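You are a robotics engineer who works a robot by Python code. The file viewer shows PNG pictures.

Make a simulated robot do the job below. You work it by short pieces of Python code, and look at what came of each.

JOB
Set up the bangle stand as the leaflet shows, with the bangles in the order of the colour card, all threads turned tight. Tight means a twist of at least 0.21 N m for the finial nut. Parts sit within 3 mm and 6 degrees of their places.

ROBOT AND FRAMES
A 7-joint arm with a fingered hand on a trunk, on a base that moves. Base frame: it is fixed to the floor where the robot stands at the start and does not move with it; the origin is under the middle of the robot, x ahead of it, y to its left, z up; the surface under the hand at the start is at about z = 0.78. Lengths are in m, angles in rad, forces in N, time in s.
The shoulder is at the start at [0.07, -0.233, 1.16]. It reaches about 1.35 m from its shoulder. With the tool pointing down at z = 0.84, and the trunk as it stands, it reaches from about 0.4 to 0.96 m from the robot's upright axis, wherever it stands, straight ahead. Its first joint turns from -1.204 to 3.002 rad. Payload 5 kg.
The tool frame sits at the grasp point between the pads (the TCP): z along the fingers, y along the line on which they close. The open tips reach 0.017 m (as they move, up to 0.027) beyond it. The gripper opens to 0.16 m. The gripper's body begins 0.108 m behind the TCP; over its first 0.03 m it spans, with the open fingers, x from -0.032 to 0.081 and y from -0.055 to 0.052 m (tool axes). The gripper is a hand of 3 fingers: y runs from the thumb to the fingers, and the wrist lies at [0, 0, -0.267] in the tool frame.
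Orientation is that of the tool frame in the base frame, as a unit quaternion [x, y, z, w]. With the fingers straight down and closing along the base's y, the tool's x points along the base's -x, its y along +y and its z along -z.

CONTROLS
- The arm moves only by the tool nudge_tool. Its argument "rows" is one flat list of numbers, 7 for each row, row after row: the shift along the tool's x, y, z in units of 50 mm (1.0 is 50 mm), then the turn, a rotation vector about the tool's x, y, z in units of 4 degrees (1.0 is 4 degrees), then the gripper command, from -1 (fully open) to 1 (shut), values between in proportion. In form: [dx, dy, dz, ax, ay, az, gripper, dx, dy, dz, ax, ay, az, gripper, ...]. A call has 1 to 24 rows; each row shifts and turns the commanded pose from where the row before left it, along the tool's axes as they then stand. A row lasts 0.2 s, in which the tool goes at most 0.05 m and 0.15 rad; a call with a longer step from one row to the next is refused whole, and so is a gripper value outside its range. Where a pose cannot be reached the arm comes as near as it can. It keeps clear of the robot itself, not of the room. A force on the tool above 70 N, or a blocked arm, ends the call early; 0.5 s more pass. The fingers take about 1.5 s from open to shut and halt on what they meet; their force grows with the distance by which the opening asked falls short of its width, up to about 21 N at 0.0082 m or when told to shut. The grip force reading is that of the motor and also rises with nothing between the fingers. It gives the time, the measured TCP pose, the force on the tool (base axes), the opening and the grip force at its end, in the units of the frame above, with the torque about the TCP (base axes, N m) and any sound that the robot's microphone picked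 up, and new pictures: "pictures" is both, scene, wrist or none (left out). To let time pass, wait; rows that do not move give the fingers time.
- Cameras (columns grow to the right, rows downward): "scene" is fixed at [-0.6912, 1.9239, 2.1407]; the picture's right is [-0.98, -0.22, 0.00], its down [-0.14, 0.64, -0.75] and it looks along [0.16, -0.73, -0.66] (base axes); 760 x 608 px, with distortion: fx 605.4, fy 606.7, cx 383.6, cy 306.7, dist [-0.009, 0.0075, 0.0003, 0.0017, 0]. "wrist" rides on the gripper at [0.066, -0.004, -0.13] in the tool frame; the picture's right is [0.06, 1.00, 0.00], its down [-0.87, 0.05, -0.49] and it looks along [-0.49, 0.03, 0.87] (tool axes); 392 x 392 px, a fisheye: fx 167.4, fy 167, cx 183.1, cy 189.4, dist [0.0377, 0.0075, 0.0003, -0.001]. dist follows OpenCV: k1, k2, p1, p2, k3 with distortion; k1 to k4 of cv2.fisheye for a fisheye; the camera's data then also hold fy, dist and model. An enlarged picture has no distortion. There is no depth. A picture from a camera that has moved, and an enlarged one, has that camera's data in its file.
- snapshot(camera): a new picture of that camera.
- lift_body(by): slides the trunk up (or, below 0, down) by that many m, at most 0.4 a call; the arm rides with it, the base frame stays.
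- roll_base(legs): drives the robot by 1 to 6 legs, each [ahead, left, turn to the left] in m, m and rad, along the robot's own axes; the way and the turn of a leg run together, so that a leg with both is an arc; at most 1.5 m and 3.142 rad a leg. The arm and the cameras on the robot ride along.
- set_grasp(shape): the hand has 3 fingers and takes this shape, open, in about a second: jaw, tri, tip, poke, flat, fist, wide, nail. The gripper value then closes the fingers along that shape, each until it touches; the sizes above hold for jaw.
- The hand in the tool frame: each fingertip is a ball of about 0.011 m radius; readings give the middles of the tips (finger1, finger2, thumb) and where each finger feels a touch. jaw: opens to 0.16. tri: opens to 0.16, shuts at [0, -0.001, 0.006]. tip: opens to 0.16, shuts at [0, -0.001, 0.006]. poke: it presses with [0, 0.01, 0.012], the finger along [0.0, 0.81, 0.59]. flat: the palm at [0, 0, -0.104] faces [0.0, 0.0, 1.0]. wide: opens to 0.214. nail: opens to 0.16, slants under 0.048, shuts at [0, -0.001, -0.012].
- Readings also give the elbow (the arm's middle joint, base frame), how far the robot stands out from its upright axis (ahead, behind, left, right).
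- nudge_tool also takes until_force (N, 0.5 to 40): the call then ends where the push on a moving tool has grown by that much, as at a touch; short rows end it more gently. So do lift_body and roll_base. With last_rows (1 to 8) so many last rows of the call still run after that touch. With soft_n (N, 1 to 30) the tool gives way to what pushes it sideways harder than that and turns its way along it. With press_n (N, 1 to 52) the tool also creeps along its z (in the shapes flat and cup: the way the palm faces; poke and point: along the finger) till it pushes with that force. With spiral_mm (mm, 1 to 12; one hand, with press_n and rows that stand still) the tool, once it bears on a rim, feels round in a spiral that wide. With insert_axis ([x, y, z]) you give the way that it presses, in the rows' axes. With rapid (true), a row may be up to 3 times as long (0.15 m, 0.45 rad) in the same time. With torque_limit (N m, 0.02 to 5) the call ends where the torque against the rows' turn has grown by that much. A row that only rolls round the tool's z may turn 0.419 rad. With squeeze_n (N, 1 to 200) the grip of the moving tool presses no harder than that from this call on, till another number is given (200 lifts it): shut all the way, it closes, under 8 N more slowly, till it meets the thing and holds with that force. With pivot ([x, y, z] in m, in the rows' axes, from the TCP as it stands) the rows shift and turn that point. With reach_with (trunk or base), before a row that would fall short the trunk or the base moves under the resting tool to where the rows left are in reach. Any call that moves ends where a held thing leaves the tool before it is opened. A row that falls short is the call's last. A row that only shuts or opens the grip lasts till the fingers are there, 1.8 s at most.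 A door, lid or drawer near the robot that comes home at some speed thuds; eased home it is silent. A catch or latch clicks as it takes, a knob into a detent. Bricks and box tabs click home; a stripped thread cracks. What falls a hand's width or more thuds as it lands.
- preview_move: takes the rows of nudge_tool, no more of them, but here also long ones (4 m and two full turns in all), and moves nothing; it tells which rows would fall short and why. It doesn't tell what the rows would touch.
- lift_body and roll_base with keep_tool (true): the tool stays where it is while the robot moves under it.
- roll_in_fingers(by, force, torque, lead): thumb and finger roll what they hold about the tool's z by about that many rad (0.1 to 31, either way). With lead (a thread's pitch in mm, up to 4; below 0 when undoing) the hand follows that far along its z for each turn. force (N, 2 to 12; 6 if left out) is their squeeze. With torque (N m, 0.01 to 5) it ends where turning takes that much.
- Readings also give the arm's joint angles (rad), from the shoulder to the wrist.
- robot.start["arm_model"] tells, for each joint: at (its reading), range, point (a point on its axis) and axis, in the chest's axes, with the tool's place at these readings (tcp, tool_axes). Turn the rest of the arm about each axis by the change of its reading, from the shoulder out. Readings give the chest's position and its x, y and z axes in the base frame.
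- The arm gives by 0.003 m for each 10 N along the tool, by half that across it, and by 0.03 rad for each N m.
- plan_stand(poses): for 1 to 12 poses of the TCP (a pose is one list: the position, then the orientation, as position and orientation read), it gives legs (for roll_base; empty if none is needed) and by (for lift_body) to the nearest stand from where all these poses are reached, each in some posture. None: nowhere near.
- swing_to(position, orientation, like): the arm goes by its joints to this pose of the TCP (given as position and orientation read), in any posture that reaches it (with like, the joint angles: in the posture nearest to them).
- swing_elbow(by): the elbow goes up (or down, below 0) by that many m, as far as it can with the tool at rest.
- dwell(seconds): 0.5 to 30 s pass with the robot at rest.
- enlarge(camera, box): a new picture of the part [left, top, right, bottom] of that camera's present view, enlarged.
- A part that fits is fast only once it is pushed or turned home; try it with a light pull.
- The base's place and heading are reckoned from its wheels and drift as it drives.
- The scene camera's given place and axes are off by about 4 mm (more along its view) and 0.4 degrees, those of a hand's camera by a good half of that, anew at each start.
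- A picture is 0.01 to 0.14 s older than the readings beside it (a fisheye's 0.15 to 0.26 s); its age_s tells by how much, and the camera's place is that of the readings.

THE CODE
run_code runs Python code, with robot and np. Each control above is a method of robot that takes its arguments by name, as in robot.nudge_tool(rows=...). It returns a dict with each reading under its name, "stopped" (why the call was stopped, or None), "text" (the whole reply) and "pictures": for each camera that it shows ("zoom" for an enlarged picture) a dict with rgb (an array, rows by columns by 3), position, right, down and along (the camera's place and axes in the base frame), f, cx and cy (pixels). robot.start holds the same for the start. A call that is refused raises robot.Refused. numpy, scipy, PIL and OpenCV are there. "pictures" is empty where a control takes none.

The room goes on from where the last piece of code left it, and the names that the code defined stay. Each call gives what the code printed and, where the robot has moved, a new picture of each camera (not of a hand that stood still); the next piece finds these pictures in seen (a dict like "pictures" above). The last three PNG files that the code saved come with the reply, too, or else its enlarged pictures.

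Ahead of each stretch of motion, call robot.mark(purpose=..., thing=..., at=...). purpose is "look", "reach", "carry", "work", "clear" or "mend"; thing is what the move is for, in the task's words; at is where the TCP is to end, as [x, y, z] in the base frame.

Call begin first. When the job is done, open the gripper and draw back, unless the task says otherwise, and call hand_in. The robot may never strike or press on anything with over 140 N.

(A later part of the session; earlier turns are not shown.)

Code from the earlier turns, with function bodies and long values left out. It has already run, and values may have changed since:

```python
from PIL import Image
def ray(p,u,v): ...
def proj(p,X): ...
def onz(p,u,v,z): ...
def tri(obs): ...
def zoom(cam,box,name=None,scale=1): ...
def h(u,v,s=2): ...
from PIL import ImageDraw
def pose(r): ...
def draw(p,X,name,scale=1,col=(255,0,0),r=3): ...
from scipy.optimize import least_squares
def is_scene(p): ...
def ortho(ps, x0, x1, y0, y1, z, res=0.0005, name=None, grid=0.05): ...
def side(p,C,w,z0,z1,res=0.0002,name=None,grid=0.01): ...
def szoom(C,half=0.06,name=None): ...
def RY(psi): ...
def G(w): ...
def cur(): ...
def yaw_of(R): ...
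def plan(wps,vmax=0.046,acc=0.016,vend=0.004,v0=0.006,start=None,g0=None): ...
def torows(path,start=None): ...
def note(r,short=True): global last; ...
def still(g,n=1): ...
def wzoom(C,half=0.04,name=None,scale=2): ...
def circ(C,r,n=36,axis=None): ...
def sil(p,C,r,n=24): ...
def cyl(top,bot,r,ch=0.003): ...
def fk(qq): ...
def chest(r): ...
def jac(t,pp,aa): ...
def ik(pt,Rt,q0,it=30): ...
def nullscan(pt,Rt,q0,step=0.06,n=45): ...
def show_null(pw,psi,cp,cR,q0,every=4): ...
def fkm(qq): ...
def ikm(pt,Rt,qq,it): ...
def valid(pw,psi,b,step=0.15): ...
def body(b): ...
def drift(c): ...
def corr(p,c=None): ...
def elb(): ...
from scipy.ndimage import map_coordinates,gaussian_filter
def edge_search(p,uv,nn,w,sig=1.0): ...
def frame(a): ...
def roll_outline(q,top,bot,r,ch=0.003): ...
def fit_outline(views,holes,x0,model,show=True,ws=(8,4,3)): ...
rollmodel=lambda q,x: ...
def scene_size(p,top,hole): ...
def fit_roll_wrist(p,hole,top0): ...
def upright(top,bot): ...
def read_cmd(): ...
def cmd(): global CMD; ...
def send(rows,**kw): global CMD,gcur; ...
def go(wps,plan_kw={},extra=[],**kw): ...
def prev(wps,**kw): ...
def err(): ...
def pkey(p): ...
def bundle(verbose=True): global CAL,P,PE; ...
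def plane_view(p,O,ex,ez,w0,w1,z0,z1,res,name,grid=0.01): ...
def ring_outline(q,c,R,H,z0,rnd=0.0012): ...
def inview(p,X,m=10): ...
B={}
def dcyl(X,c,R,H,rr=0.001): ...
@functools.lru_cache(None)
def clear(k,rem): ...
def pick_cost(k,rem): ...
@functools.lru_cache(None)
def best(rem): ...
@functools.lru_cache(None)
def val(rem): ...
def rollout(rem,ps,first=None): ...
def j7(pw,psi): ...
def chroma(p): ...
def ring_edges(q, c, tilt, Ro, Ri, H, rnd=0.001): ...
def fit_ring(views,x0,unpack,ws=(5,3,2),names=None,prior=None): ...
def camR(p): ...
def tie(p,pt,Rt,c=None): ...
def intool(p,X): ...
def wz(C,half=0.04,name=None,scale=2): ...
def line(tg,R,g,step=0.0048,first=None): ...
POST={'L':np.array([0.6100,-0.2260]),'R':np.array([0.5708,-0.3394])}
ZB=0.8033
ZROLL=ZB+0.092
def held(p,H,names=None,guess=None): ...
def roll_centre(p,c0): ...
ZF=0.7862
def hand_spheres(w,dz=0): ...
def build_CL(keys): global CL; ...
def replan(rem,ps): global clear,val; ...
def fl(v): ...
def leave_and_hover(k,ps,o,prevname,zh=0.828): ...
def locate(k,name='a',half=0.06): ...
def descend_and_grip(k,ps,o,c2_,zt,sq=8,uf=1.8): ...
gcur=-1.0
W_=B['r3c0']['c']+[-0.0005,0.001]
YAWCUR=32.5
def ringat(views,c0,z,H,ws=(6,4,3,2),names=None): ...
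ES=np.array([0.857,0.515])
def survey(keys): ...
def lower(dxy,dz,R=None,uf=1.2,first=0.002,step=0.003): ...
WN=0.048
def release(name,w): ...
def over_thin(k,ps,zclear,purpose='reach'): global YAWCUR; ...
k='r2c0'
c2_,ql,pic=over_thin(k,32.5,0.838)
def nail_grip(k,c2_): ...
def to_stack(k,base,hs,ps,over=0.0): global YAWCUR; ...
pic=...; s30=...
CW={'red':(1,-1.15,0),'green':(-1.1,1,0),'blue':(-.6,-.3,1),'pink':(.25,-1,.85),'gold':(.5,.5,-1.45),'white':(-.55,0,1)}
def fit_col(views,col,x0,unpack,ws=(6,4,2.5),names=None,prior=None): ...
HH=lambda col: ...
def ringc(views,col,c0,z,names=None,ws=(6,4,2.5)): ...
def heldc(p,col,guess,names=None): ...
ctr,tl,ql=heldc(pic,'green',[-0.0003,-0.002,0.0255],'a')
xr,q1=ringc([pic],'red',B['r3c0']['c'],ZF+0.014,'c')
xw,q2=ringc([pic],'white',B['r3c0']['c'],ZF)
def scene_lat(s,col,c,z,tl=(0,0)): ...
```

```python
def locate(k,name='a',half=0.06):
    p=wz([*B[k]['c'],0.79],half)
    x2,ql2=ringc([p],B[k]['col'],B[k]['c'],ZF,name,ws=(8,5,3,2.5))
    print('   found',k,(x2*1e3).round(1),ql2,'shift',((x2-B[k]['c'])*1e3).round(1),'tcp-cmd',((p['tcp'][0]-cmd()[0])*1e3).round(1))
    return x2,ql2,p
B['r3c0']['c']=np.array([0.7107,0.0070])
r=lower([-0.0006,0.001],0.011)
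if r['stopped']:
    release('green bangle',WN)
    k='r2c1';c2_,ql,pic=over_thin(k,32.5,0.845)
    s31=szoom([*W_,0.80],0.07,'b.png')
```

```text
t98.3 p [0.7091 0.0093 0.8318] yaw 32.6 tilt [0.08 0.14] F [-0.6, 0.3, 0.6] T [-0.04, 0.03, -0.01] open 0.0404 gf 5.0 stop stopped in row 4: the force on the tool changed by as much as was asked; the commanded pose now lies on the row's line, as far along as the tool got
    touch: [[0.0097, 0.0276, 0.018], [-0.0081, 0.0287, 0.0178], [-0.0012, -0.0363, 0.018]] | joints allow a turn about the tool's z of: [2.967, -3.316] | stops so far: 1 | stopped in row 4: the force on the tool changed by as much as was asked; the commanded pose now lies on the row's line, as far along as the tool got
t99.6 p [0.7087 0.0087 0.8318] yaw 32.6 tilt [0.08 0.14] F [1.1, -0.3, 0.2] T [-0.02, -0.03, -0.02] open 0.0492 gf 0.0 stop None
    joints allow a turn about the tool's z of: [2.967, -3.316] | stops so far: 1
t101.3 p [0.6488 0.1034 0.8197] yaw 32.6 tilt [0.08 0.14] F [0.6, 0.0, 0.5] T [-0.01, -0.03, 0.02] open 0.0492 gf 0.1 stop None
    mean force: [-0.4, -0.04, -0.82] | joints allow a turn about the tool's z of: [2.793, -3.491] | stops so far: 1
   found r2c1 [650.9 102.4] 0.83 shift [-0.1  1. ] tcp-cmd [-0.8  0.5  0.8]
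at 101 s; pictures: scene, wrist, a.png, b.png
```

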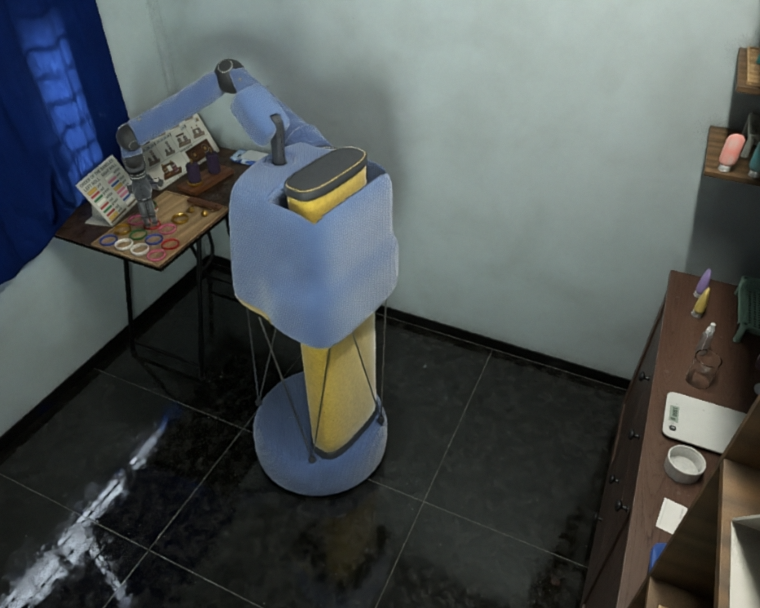

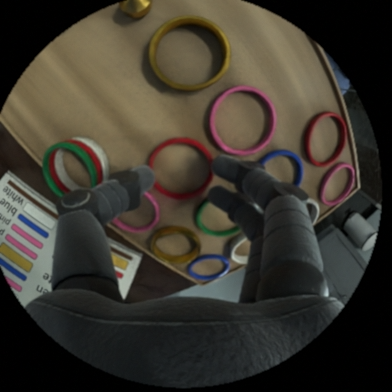

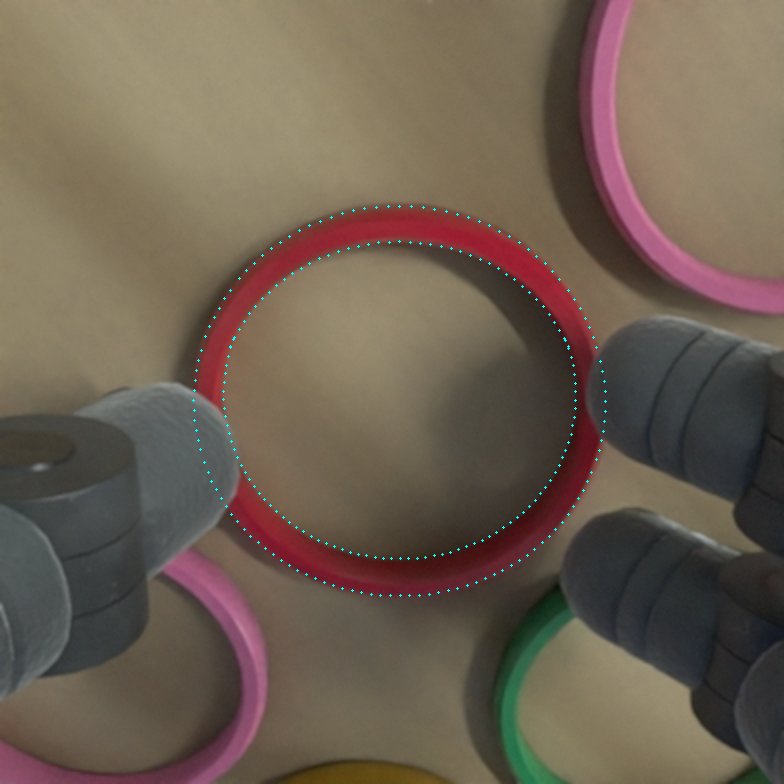

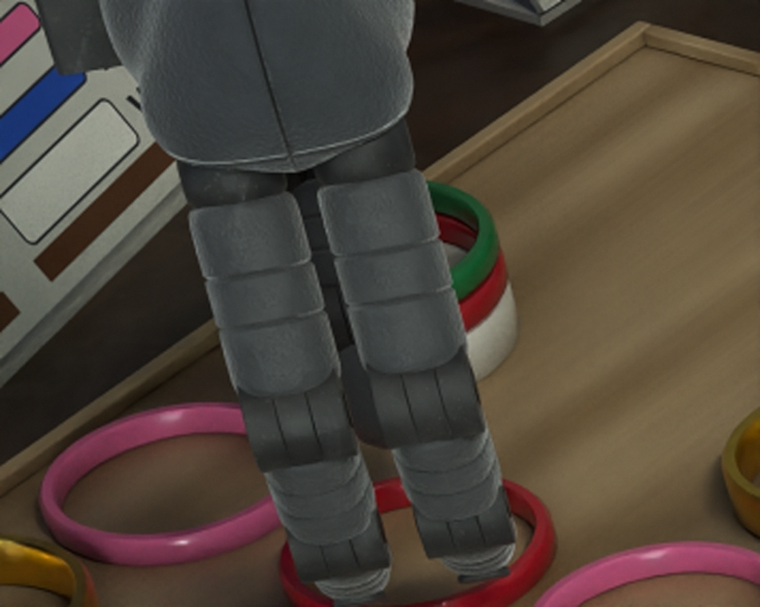

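```python
def to_stack(k,base,hs,ps,topcol,over=0.0):
    global YAWCUR
    c,C=cmd();Rg=RY(ps);off=np.array([-0.0005,-0.0025,0.0255])
    tg=np.array([*B[base]['c'],ZF+hs+0.006])-Rg.apply(off);zc=max(tg[2],ZF+over+0.0255+0.006)+0.008
    robot.mark(purpose='carry',thing=B[k]['col']+' bangle onto the stack in the tray',at=fl(tg-[0,0,0.006]))
    wps=[dict(p=[c[0],c[1],zc],R=C,r=0.014,v=0.02),dict(p=[tg[0],tg[1],zc],R=Rg,r=0.01),dict(p=tg)]
    r=go(wps,plan_kw=dict(vmax=0.035,acc=0.012,v0=0.002),extra=still(1.0,2));YAWCUR=ps
    if r['stopped']: return None
    p=wz([*B[base]['c'],ZF+hs],0.06);ctr,tl,ql=heldc(p,B[k]['col'],off,'a')
    xt,q1=ringc([p],topcol,B[base]['c'],ZF+hs-HH(topcol),'c');xb,q2=ringc([p],B[base]['col'],B[base]['c'],ZF)
    print('   top',xt.round(4),q1,'base',xb.round(4),q2,'offsets',((xt-ctr[:2])*1e3).round(1),((xb-ctr[:2])*1e3).round(1))
    return xt-ctr[:2],xb-ctr[:2]
if nail_grip(k,c2_):
    d1_,d2_=to_stack(k,'r3c0',0.0303,45,'green')
    s32=szoom([*W_,0.81],0.055,'b.png')
```

```text
t103.0 p [0.6488 0.1038 0.81  ] yaw 32.6 tilt [0.08 0.14] F [0.1, 0.3, 1.2] T [-0.03, 0.0, 0.02] open 0.0488 gf 0.1 stop stopped in row 5: the force on the tool changed by as much as was asked; the commanded pose now lies on the row's line, as far along as the tool got
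    touch: [-, -, [0.0004, -0.0357, 0.0159]] | joints allow a turn about the tool's z of: [2.793, -3.491] | stops so far: 1 | stopped in row 5: the force on the tool changed by as much as was asked; the commanded pose now lies on the row's line, as far along as the tool got
t103.7 p [0.6487 0.1039 0.8103] yaw 32.6 tilt [0.08 0.14] F [-0.8, -1.1, 1.3] T [0.03, 0.03, -0.02] open 0.0412 gf 5.0 stop None
    mean force: [-0.02, 0.27, 0.85] | touch: [[0.0099, 0.0289, 0.0172], [-0.0122, 0.0288, 0.0166], [-0.0016, -0.0337, 0.0171]] | joints allow a turn about the tool's z of: [2.793, -3.491] | stops so far: 1
t105.8 p [0.7093 0.0058 0.8489] yaw 44.7 tilt [-0.21 -0.09] F [0.1, 0.0, 0.2] T [0.02, -0.02, 0.0] open 0.0411 gf 5.2 stop None
    mean force: [0.25, -0.73, -0.18] | touch: [[0.0092, 0.0301, 0.0182], [-0.01, 0.0293, 0.0182], [-0.003, -0.0353, 0.0179]] | joints allow a turn about the tool's z of: [3.142, -3.142] | stops so far: 1
   held red in tool [-0.1 -2.3 24.4] world [0.7105 0.0054 0.8242] tilt [-0.5 -0.3] q 0.66
   top [0.7121 0.0021] 0.5 base [0.7099 0.0056] 0.42 offsets [ 1.6 -3.3] [-0.6  0.2]
at 106 s; pictures: scene, wrist, a.png, c.png, b.png
```

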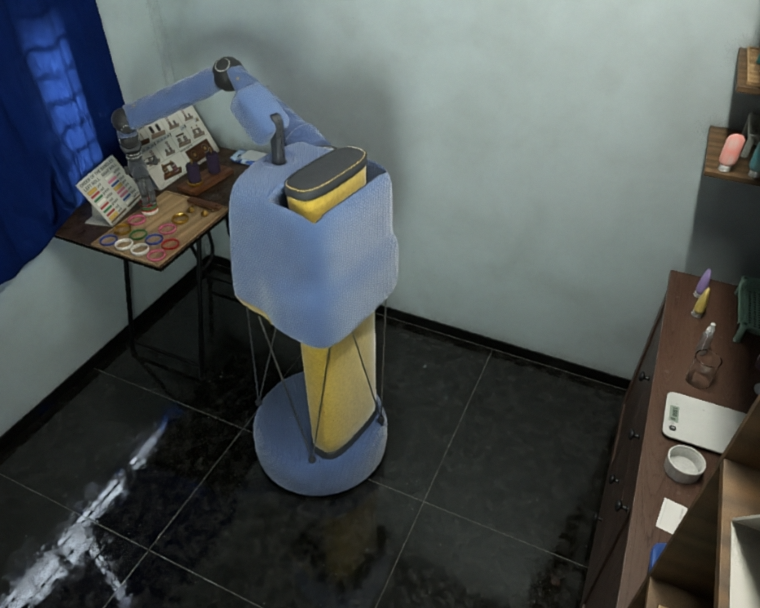

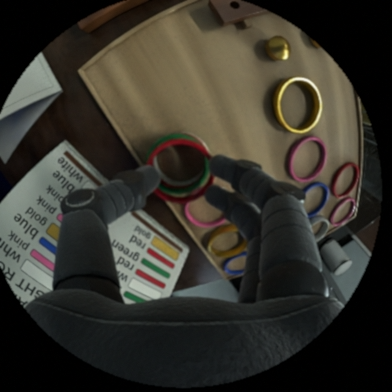

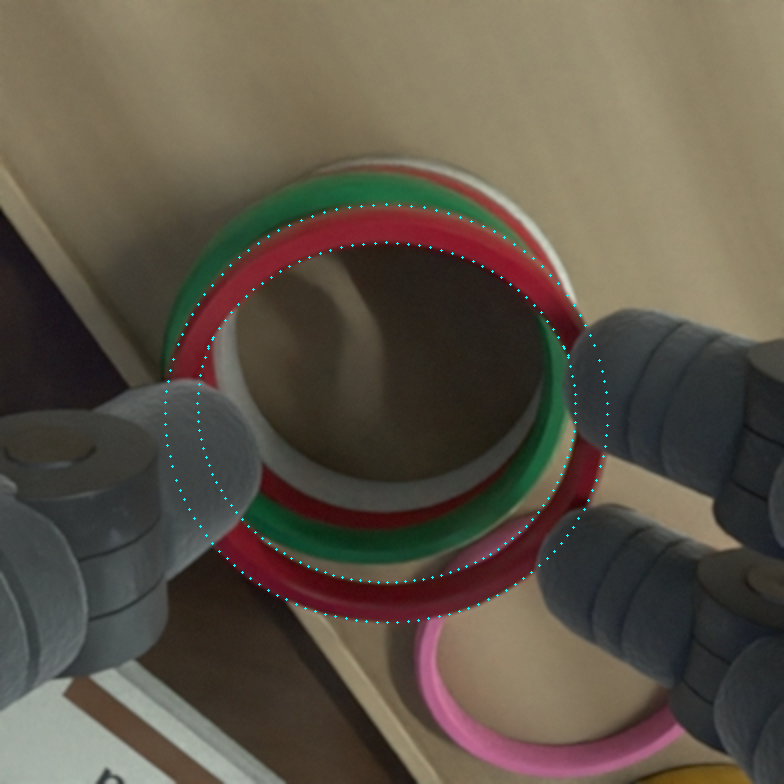

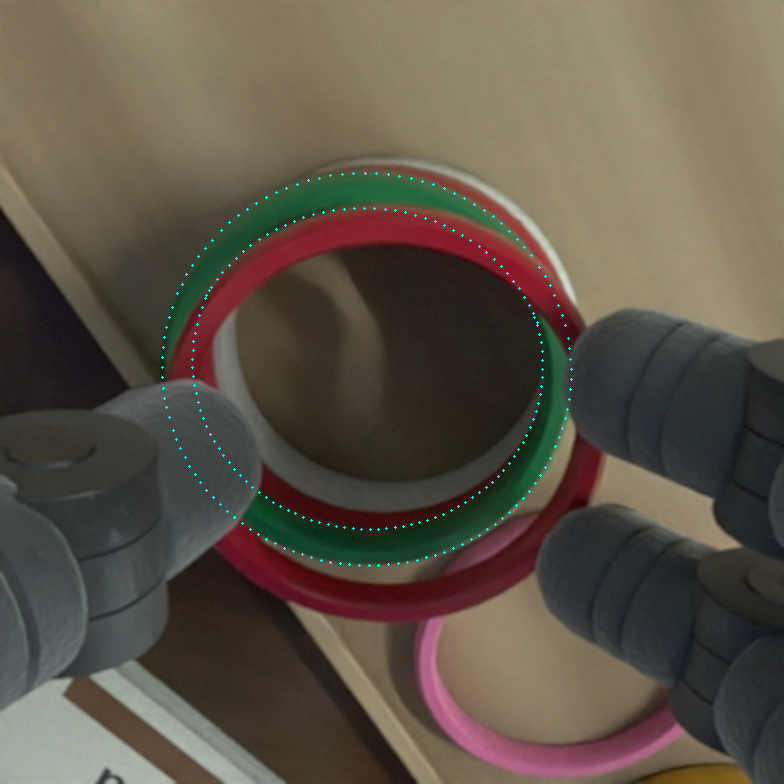

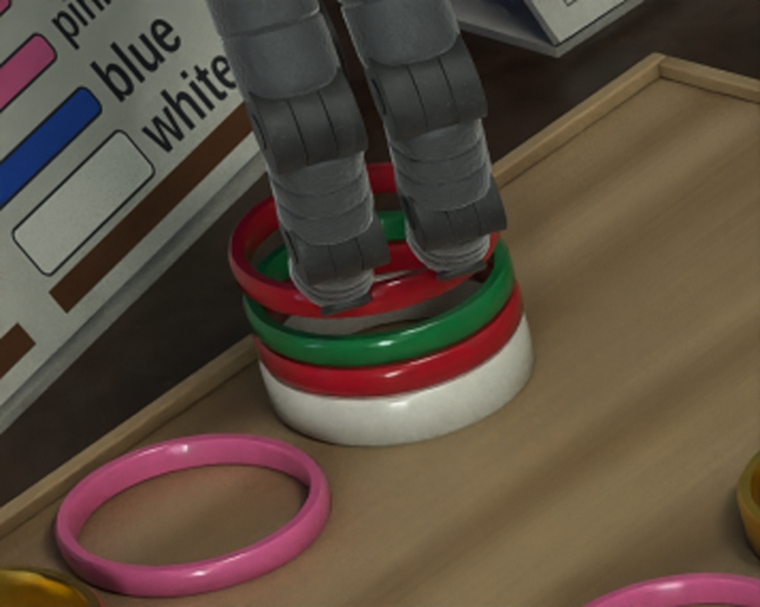

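```python
def set_thin(dxy,zt,name,w):
    c,C=cmd()
    r=lower(dxy,c[2]-zt,uf=1.2,first=0.003,step=0.004)
    c,C=cmd();robot.mark(purpose='clear',thing=name,at=fl(c+[0,0,0.015]))
    pre=torows([(c+[0,0,0.0015],C,gcur)],cmd())+still(gcur) if r['stopped'] else []
    return send(pre+still(G(w)))
r=set_thin(d1_,0.8405,'red bangle',0.076)
p=wz([*B['r3c0']['c'],0.815],0.06)
for col,z,nm in (('red',ZF+0.0303,'a'),('green',ZF+0.0222,None),('white',ZF,None)):
    print(col,ringc([p],col,[0.7115,0.003],z,nm))
s33=szoom([*W_,0.81],0.055,'b.png')
```

```text
t106.8 p [0.7101 0.0047 0.8401] yaw 45.2 tilt [-0.21 -0.09] F [0.5, -0.6, 0.6] T [0.0, -0.05, 0.01] open 0.0411 gf 5.4 stop None
    touch: [[0.0087, 0.0302, 0.0175], [-0.0105, 0.03, 0.0178], [-0.0034, -0.0353, 0.0184]] | joints allow a turn about the tool's z of: [3.142, -3.142] | stops so far: 1
t107.8 p [0.7102 0.0048 0.8405] yaw 45.2 tilt [-0.21 -0.09] F [-0.2, -0.1, -0.3] T [-0.01, 0.0, 0.01] open 0.0756 gf 0.0 stop None
    mean force: [0.13, -0.04, 0.18] | joints allow a turn about the tool's z of: [3.142, -3.142] | stops so far: 1
red (array([0.71162496, 0.0028489 ]), 0.89)
green (array([0.71263816, 0.00385601]), 0.27)
white (array([0.71090815, 0.00265797]), 0.18)
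at 108 s; pictures: scene, wrist, a.png, b.png
```

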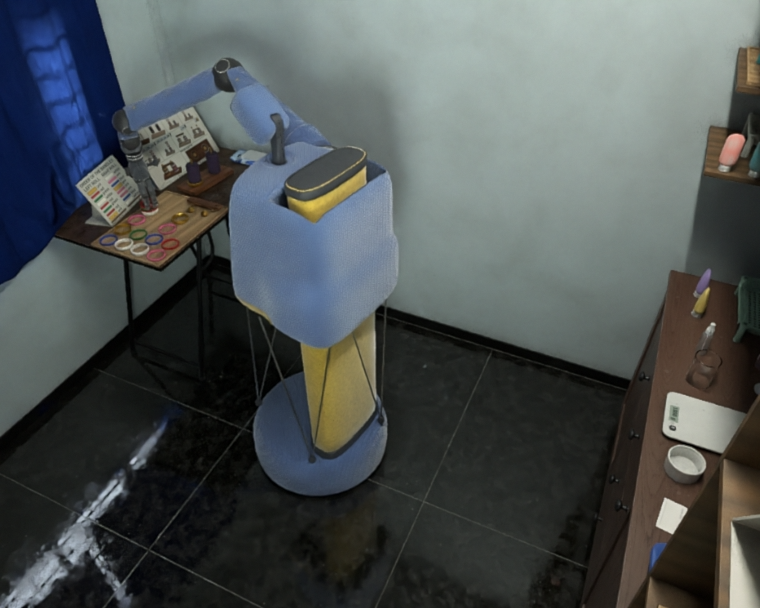

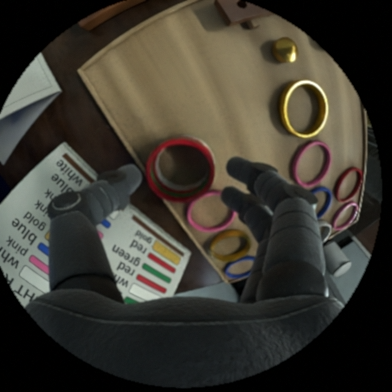

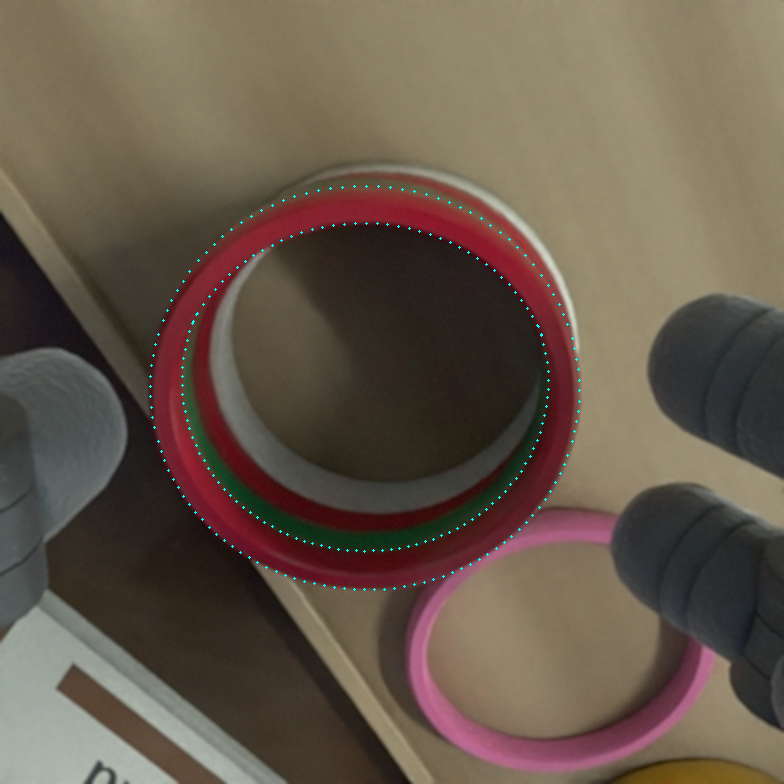

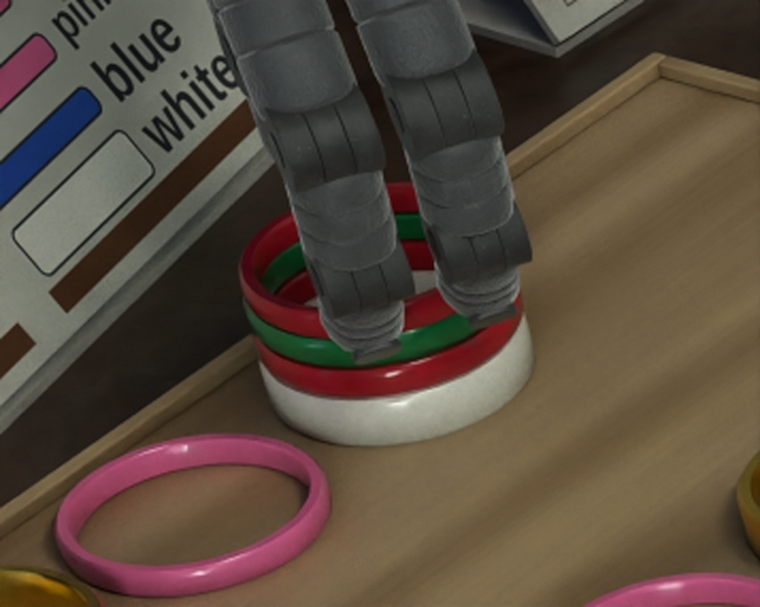

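```python
c,C=cmd();Rg=RY(45);tg=np.array([0.7114,0.0047,0.8120])
robot.mark(purpose='reach',thing='red, green and red bangles',at=fl(tg))
r=lower(tg[:2]-c[:2],c[2]-tg[2],R=Rg,uf=1.8,first=0.004,step=0.0048)
if not r['stopped']:
    r=send(still(1.0),squeeze_n=6);print(r['fingertips'])
p=wz([*B['r3c0']['c'],0.815],0.06)
for col,z,nm in (('red',ZF+0.0303,'a'),('green',ZF+0.0222,None),('white',ZF,None)):
    y,ql=ringc([p],col,[0.7105,0.005],z,nm);print(col,y,ql,intool(p,np.array([*y,z])))
s33=szoom([*W_,0.81],0.055,'b.png')
```

```text
t109.6 p [0.7118 0.003  0.8124] yaw 45.2 tilt [-0.21 -0.09] F [-0.9, -0.5, 0.6] T [0.0, -0.01, 0.0] open 0.0757 gf 0.1 stop None
    joints allow a turn about the tool's z of: [3.142, -3.142] | stops so far: 1
t111.0 p [0.7119 0.0031 0.8127] yaw 45.2 tilt [-0.21 -0.09] F [0.6, 1.4, 0.1] T [-0.03, -0.01, -0.02] open 0.0604 gf 6.2 stop None
    mean force: [-0.2, 0.16, 0.07] | touch: [[0.0128, 0.032, 0.0044], [-0.0137, 0.0325, 0.006], [-0.0017, -0.0332, 0.0042]] | joints allow a turn about the tool's z of: [3.142, -3.142] | stops so far: 1
[[0.0146, 0.0412, 0.0061], [-0.0143, 0.0412, 0.0059], [0.001, -0.0427, 0.0058]]
red [0.71018577 0.00492794] 0.98 [ 0.00085351  0.00177969 -0.00423491]
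green [0.71103411 0.00635436] 0.26 [-0.00078084  0.00217772  0.00386045]
white [0.7107407  0.00692227] 0.4 [-0.00104415  0.00277127  0.02606016]
at 111 s; pictures: scene, wrist, a.png, b.png
```

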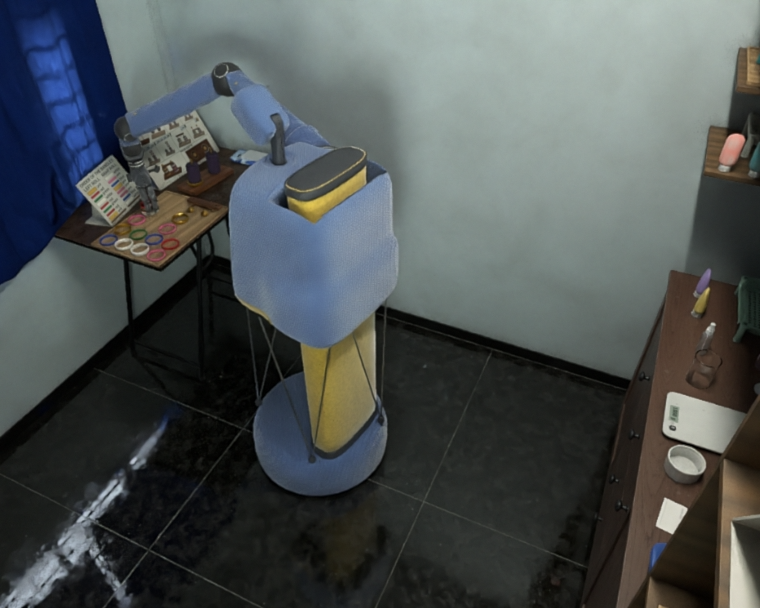

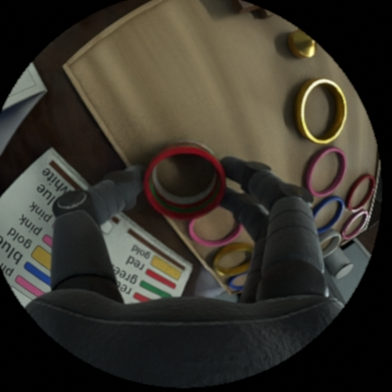

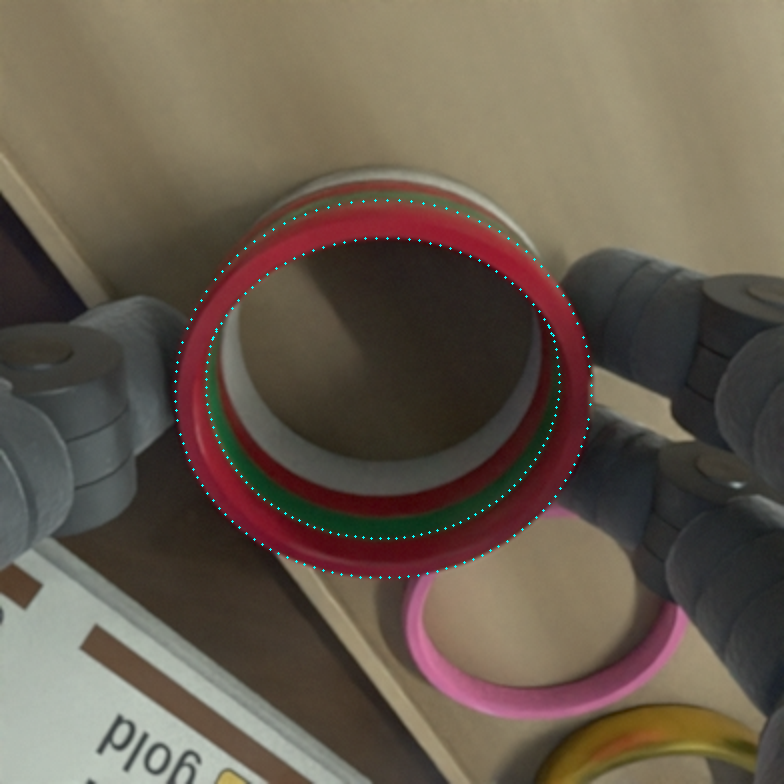

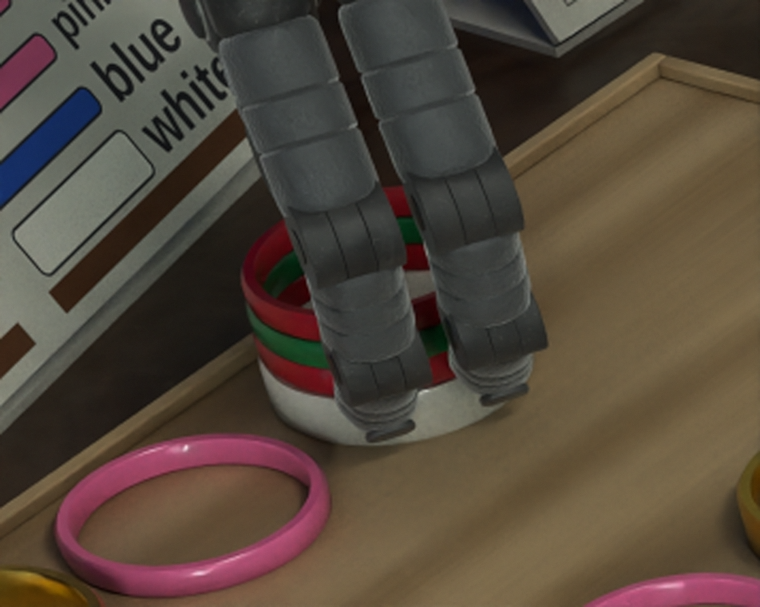

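```python
robot.mark(purpose='carry',thing='red, green and red bangles onto the left roll',at=[0.612,-0.227,0.830])
c,C=cmd()
r=send(torows([(c+[0,0,z],C,1.0) for z in (0.002,0.006,0.013,0.022)],cmd())+still(1.0))
s34=szoom([*W_,0.825],0.055,'b.png')
p=wz(cur()[0],0.06);ctr,tl,ql=heldc(p,'red',[0.0005,0.0018,-0.004],'a')
```

```text
t112.3 p [0.7123 0.0042 0.8336] yaw 45.2 tilt [-0.21 -0.09] F [0.3, 0.5, 0.0] T [-0.02, 0.0, -0.04] open 0.0599 gf 6.5 stop None
    touch: [[0.0124, 0.0324, 0.004], [-0.0135, 0.033, 0.0053], [-0.0015, -0.0317, 0.0037]] | joints allow a turn about the tool's z of: [3.142, -3.142] | stops so far: 1
   held red in tool [ 1.   1.7 -4.2] world [0.7097 0.0046 0.8383] tilt [-1.  -1.2] q 0.99
at 112 s; pictures: scene, wrist, b.png, a.png
```

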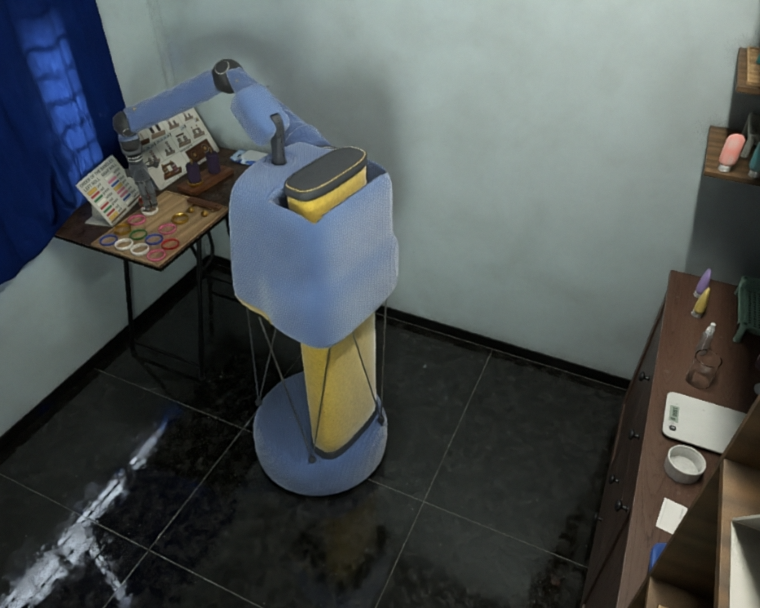

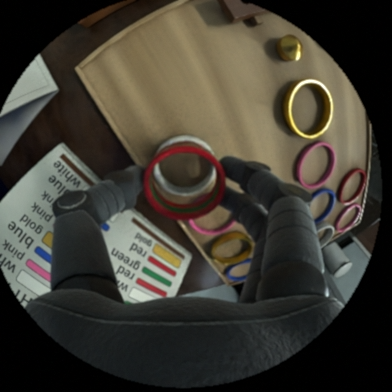

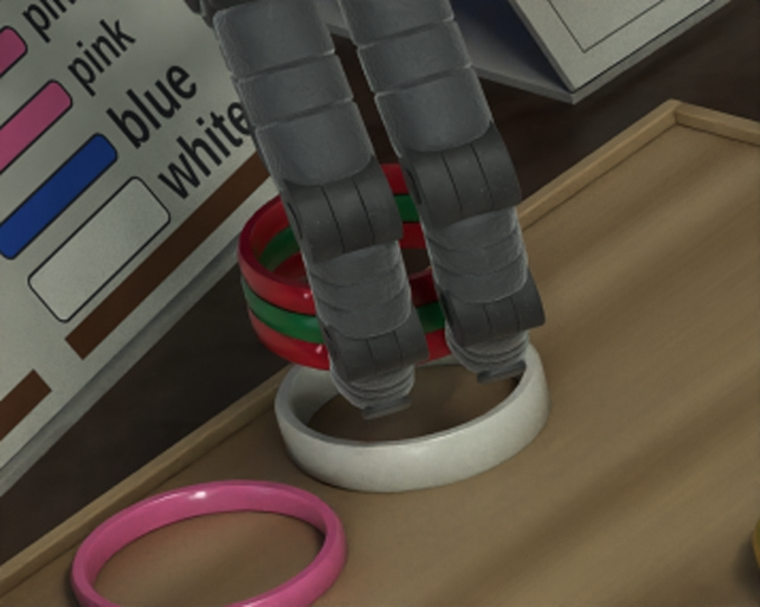

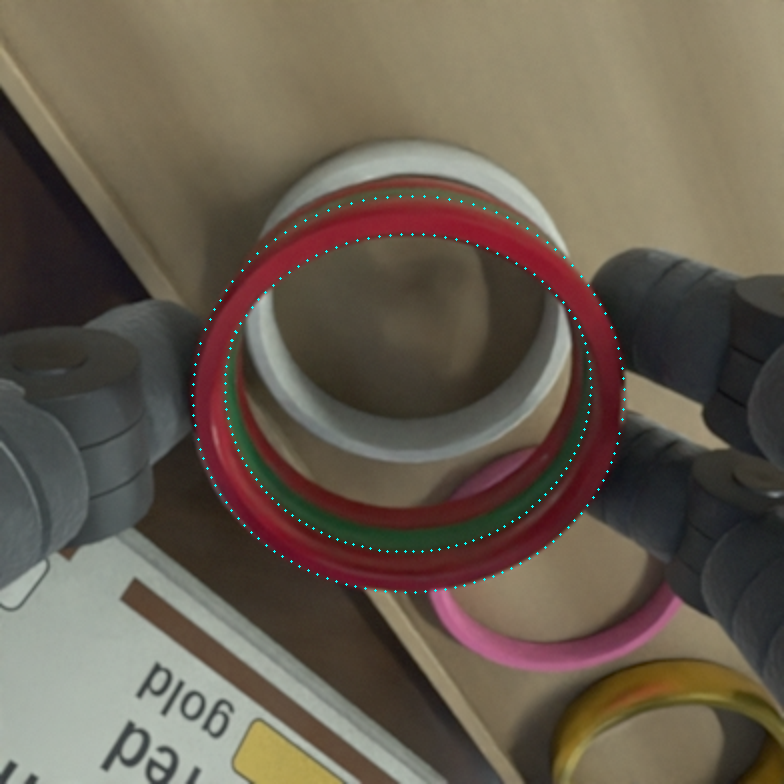

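```python
POST['L']=np.array([0.6112,-0.2256])
def carry_to_roll(side,off,ps,name,hs,mark=True):
    global YAWCUR
    c,C=cmd();Rg=RY(ps);tg=np.array([*POST[side],ZROLL+0.008])-Rg.apply(off);dy=ps-YAWCUR
    if mark: robot.mark(purpose='carry',thing=name,at=fl([tg[0],tg[1],ZB+hs+off[2]]))
    d=tg[:2]-c[:2];L=np.linalg.norm(d);d/=L
    zt=0.9205+max(off[2],0.019)+0.028
    toL=np.dot(POST['L']-c[:2],d)
    a=c[:2]+d*(min(L,toL)-0.085)
    wps=[dict(p=[c[0],c[1],max(0.87,c[2]+0.02)],R=C,r=0.035,v=0.03),dict(p=[*a,zt],R=RY(YAWCUR+dy*0.75),r=0.05),dict(p=[tg[0],tg[1],zt],R=Rg,r=0.02),dict(p=tg)]
    r=go(wps,plan_kw=dict(vmax=0.04,acc=0.012,v0=0.002),extra=still(1.0,2));YAWCUR=ps;elb();return r
def roll_here(p,side):
    # top face of the roll: the post's flat tip and the roll's outline
    y=fit_outline([p],[],POST[side],lambda q,y: roll_outline(q,np.array([y[0],y[1],ZROLL]),np.array([y[0],y[1],ZB]),0.0269,0.004),show=False,ws=(8,4,2))
    return y
r=carry_to_roll('L',[0.0003,0.0018,0.012],45,'',0.014,mark=False)
p=wz([*POST['L'],ZROLL+0.01],0.055);ctr,tl,ql=heldc(p,'red',[0.0005,0.0018,-0.004],'a')
y=roll_here(p,'L');print('roll',y,(y-ctr[:2])*1e3)
draw(corr(p),np.vstack([circ([*y,ZROLL],0.023),circ([*y,0.9203],0.003,12)]),'c.png',2,r=1)
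s35=szoom([*POST['L'],ZROLL],0.08,'b.png')
```

```text
t115.7 p [ 0.6136 -0.2283  0.915 ] yaw 45.2 tilt [-0.21 -0.09] F [0.1, -0.1, -0.9] T [0.01, -0.02, 0.01] open 0.0599 gf 5.8 stop None
    mean force: [0.04, -0.07, -0.13] | touch: [[0.0128, 0.0324, 0.0049], [-0.0129, 0.0321, 0.0046], [-0.0021, -0.0333, 0.0048]] | joints allow a turn about the tool's z of: [3.491, -2.618] | stops so far: 1
   elbow [0.1836, -0.2229, 1.3823] wall 0.274 j [2.075, 0.518, -2.3, 1.356, -1.211, 0.513, -0.417] trunk [-0.551, 0.389]
   held red in tool [ 0.9  1.7 -4.2] world [ 0.6117 -0.227   0.9195] tilt [-1.4 -1.2] q 0.99
roll [ 0.61089816 -0.228156  ] [-0.7610332  -1.10719103]
at 116 s; pictures: scene, wrist, a.png, c.png, b.png
```

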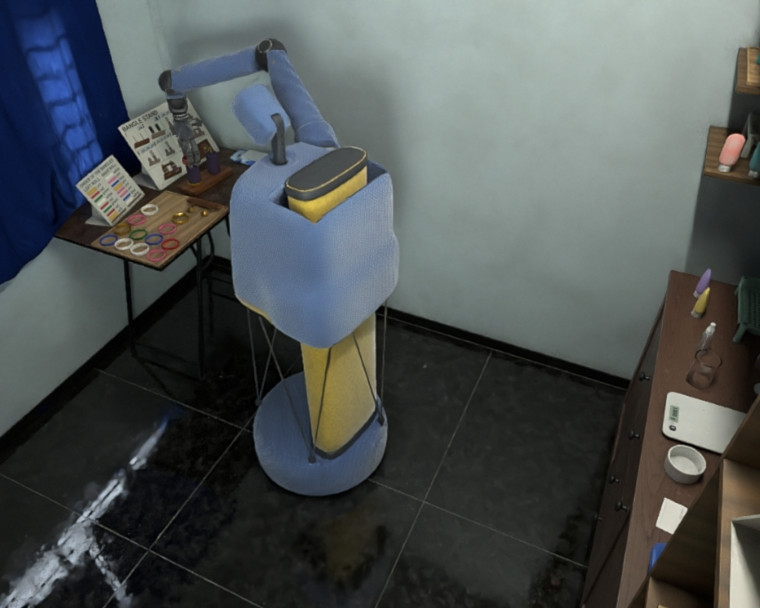

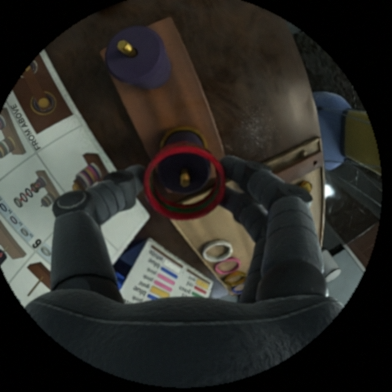

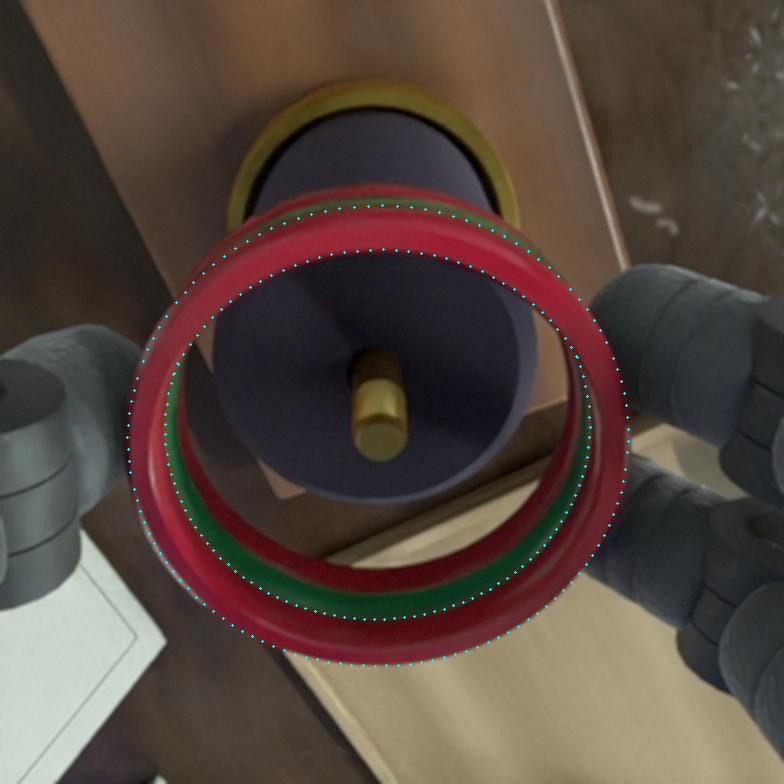

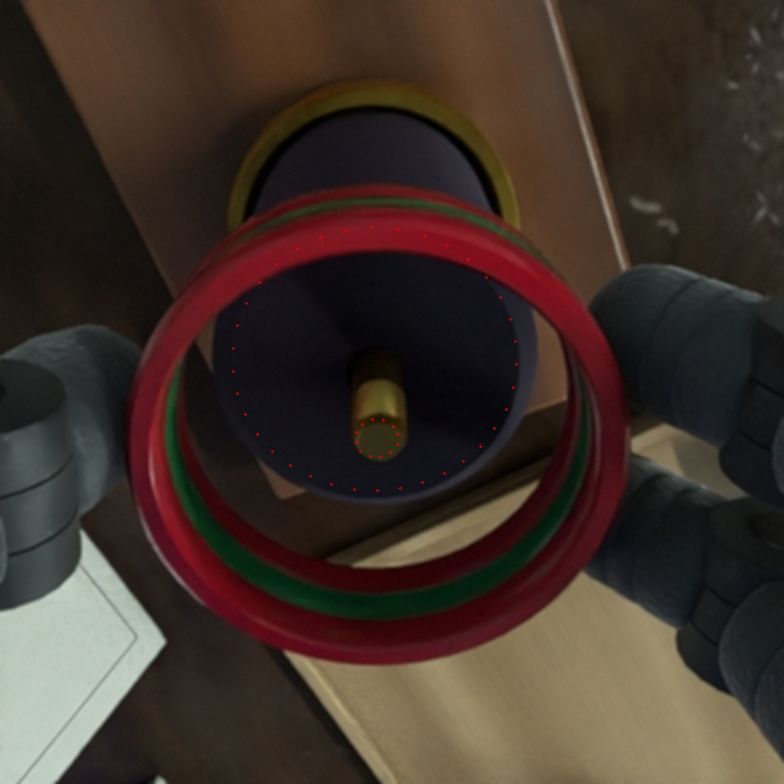

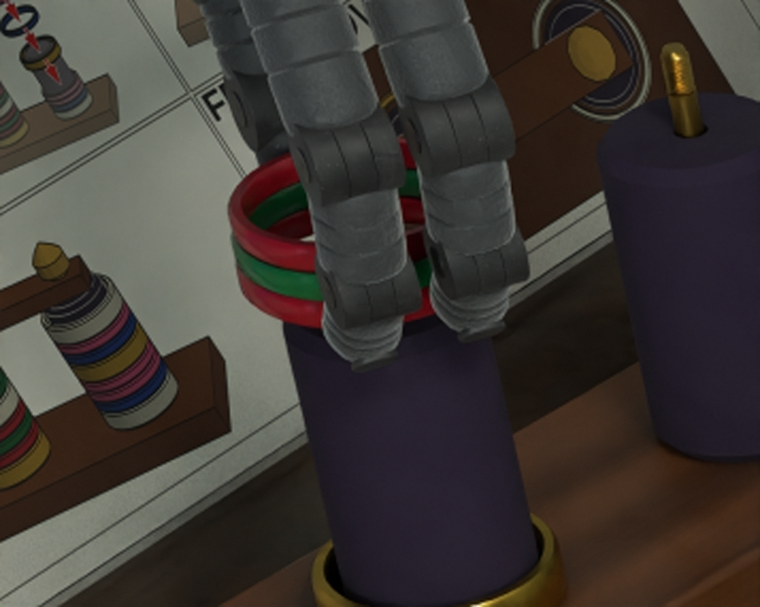

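```python
c,C=cmd()
r=lower([-0.001,-0.0013],c[2]-0.826,uf=1.6,first=0.003,step=0.0048)
s36=szoom([*POST['L'],0.85],0.08,'b.png')
```

```text
t120.3 p [ 0.6112 -0.2301  0.8285] yaw 45.2 tilt [-0.21 -0.09] F [-0.3, 0.0, 0.0] T [-0.02, 0.0, 0.0] open 0.0596 gf 5.7 stop stopped in row 19: the force on the tool changed by as much as was asked; the commanded pose now lies on the row's line, as far along as the tool got
    touch: [[0.0131, 0.0318, 0.0048], [-0.0144, 0.0332, 0.0048], [-0.0014, -0.033, 0.0039]] | joints allow a turn about the tool's z of: [3.491, -2.618] | stops so far: 1 | stopped in row 19: the force on the tool changed by as much as was asked; the commanded pose now lies on the row's line, as far along as the tool got
at 120 s; pictures: scene, wrist, b.png
```

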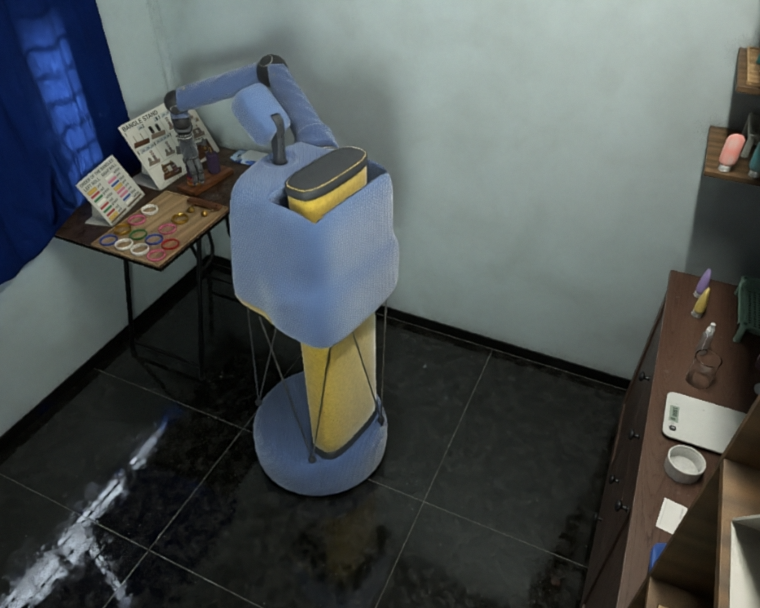

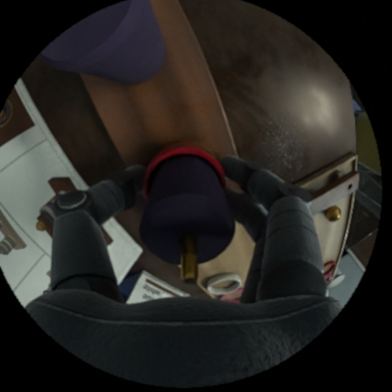

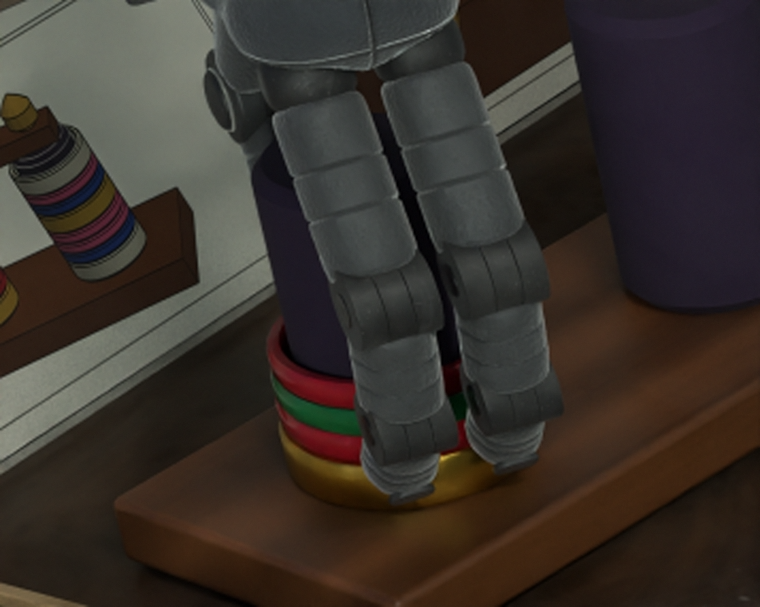

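```python
def from_roll(k,ps,name,wnext,thin=True,zh=None,o=(0,0)):
    global YAWCUR
    c,C=cmd();Rg=RY(ps)
    robot.mark(purpose='clear',thing=name,at=fl([c[0],c[1],0.95]))
    send(still(G(0.070 if thin else wnext)))
    tg=np.array([*B[k]['c'],0.8095])+Rg.apply([0,0.0015,0] if thin else [o[0],o[1],0])
    robot.mark(purpose='reach',thing=B[k]['col']+' bangle',at=fl(tg))
    d=tg[:2]-c[:2];L=np.linalg.norm(d);d/=L;dy=ps-YAWCUR
    toL=max(np.dot(POST['L']-c[:2],d),0)
    a=c[:2]+d*(toL+0.085);a2=tg[:2]-d*0.015;f=(toL+0.085)/L
    wps=[dict(p=[c[0],c[1],0.972],R=C,r=0.025),dict(p=[*a,0.966],R=RY(YAWCUR+dy*f),r=0.04),dict(p=[*a2,0.872],R=Rg,r=0.04,g=G(wnext)),dict(p=[tg[0],tg[1],zh or (0.819 if thin else 0.828)])]
    r=go(wps,extra=still(G(wnext),2));YAWCUR=ps;elb()
    return locate(k)
k='r2c2';c2_,ql,pic=from_roll(k,122.5,'red, green and red bangles',WN)
s37=szoom([*POST['L'],0.85],0.08,'b.png')
```

```text
t121.3 p [ 0.6124 -0.23    0.828 ] yaw 45.0 tilt [-0.17 -0.19] F [0.5, -0.2, -0.6] T [-0.03, -0.01, 0.01] open 0.0696 gf 0.1 stop None
    mean force: [-0.22, 0.03, 0.41] | joints allow a turn about the tool's z of: [3.491, -2.618] | stops so far: 1
t125.3 p [0.6664 0.1785 0.8187] yaw 122.3 tilt [0.01 0.26] F [0.0, -0.3, -0.6] T [-0.01, -0.02, 0.0] open 0.0485 gf 0.0 stop None
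    mean force: [0.21, -0.14, 0.04] | joints allow a turn about the tool's z of: [4.189, -2.094] | stops so far: 1
   elbow [0.3385, -0.0486, 1.3591] wall 0.477 j [1.97, 0.117, -2.161, 1.548, -1.037, 0.405, -1.11] trunk [-0.551, 0.389]
   found r2c2 [668.3 178. ] 0.75 shift [-0.1 -0.7] tcp-cmd [-0.9  0.5 -0. ]
at 125 s; pictures: scene, wrist, a.png, b.png
```

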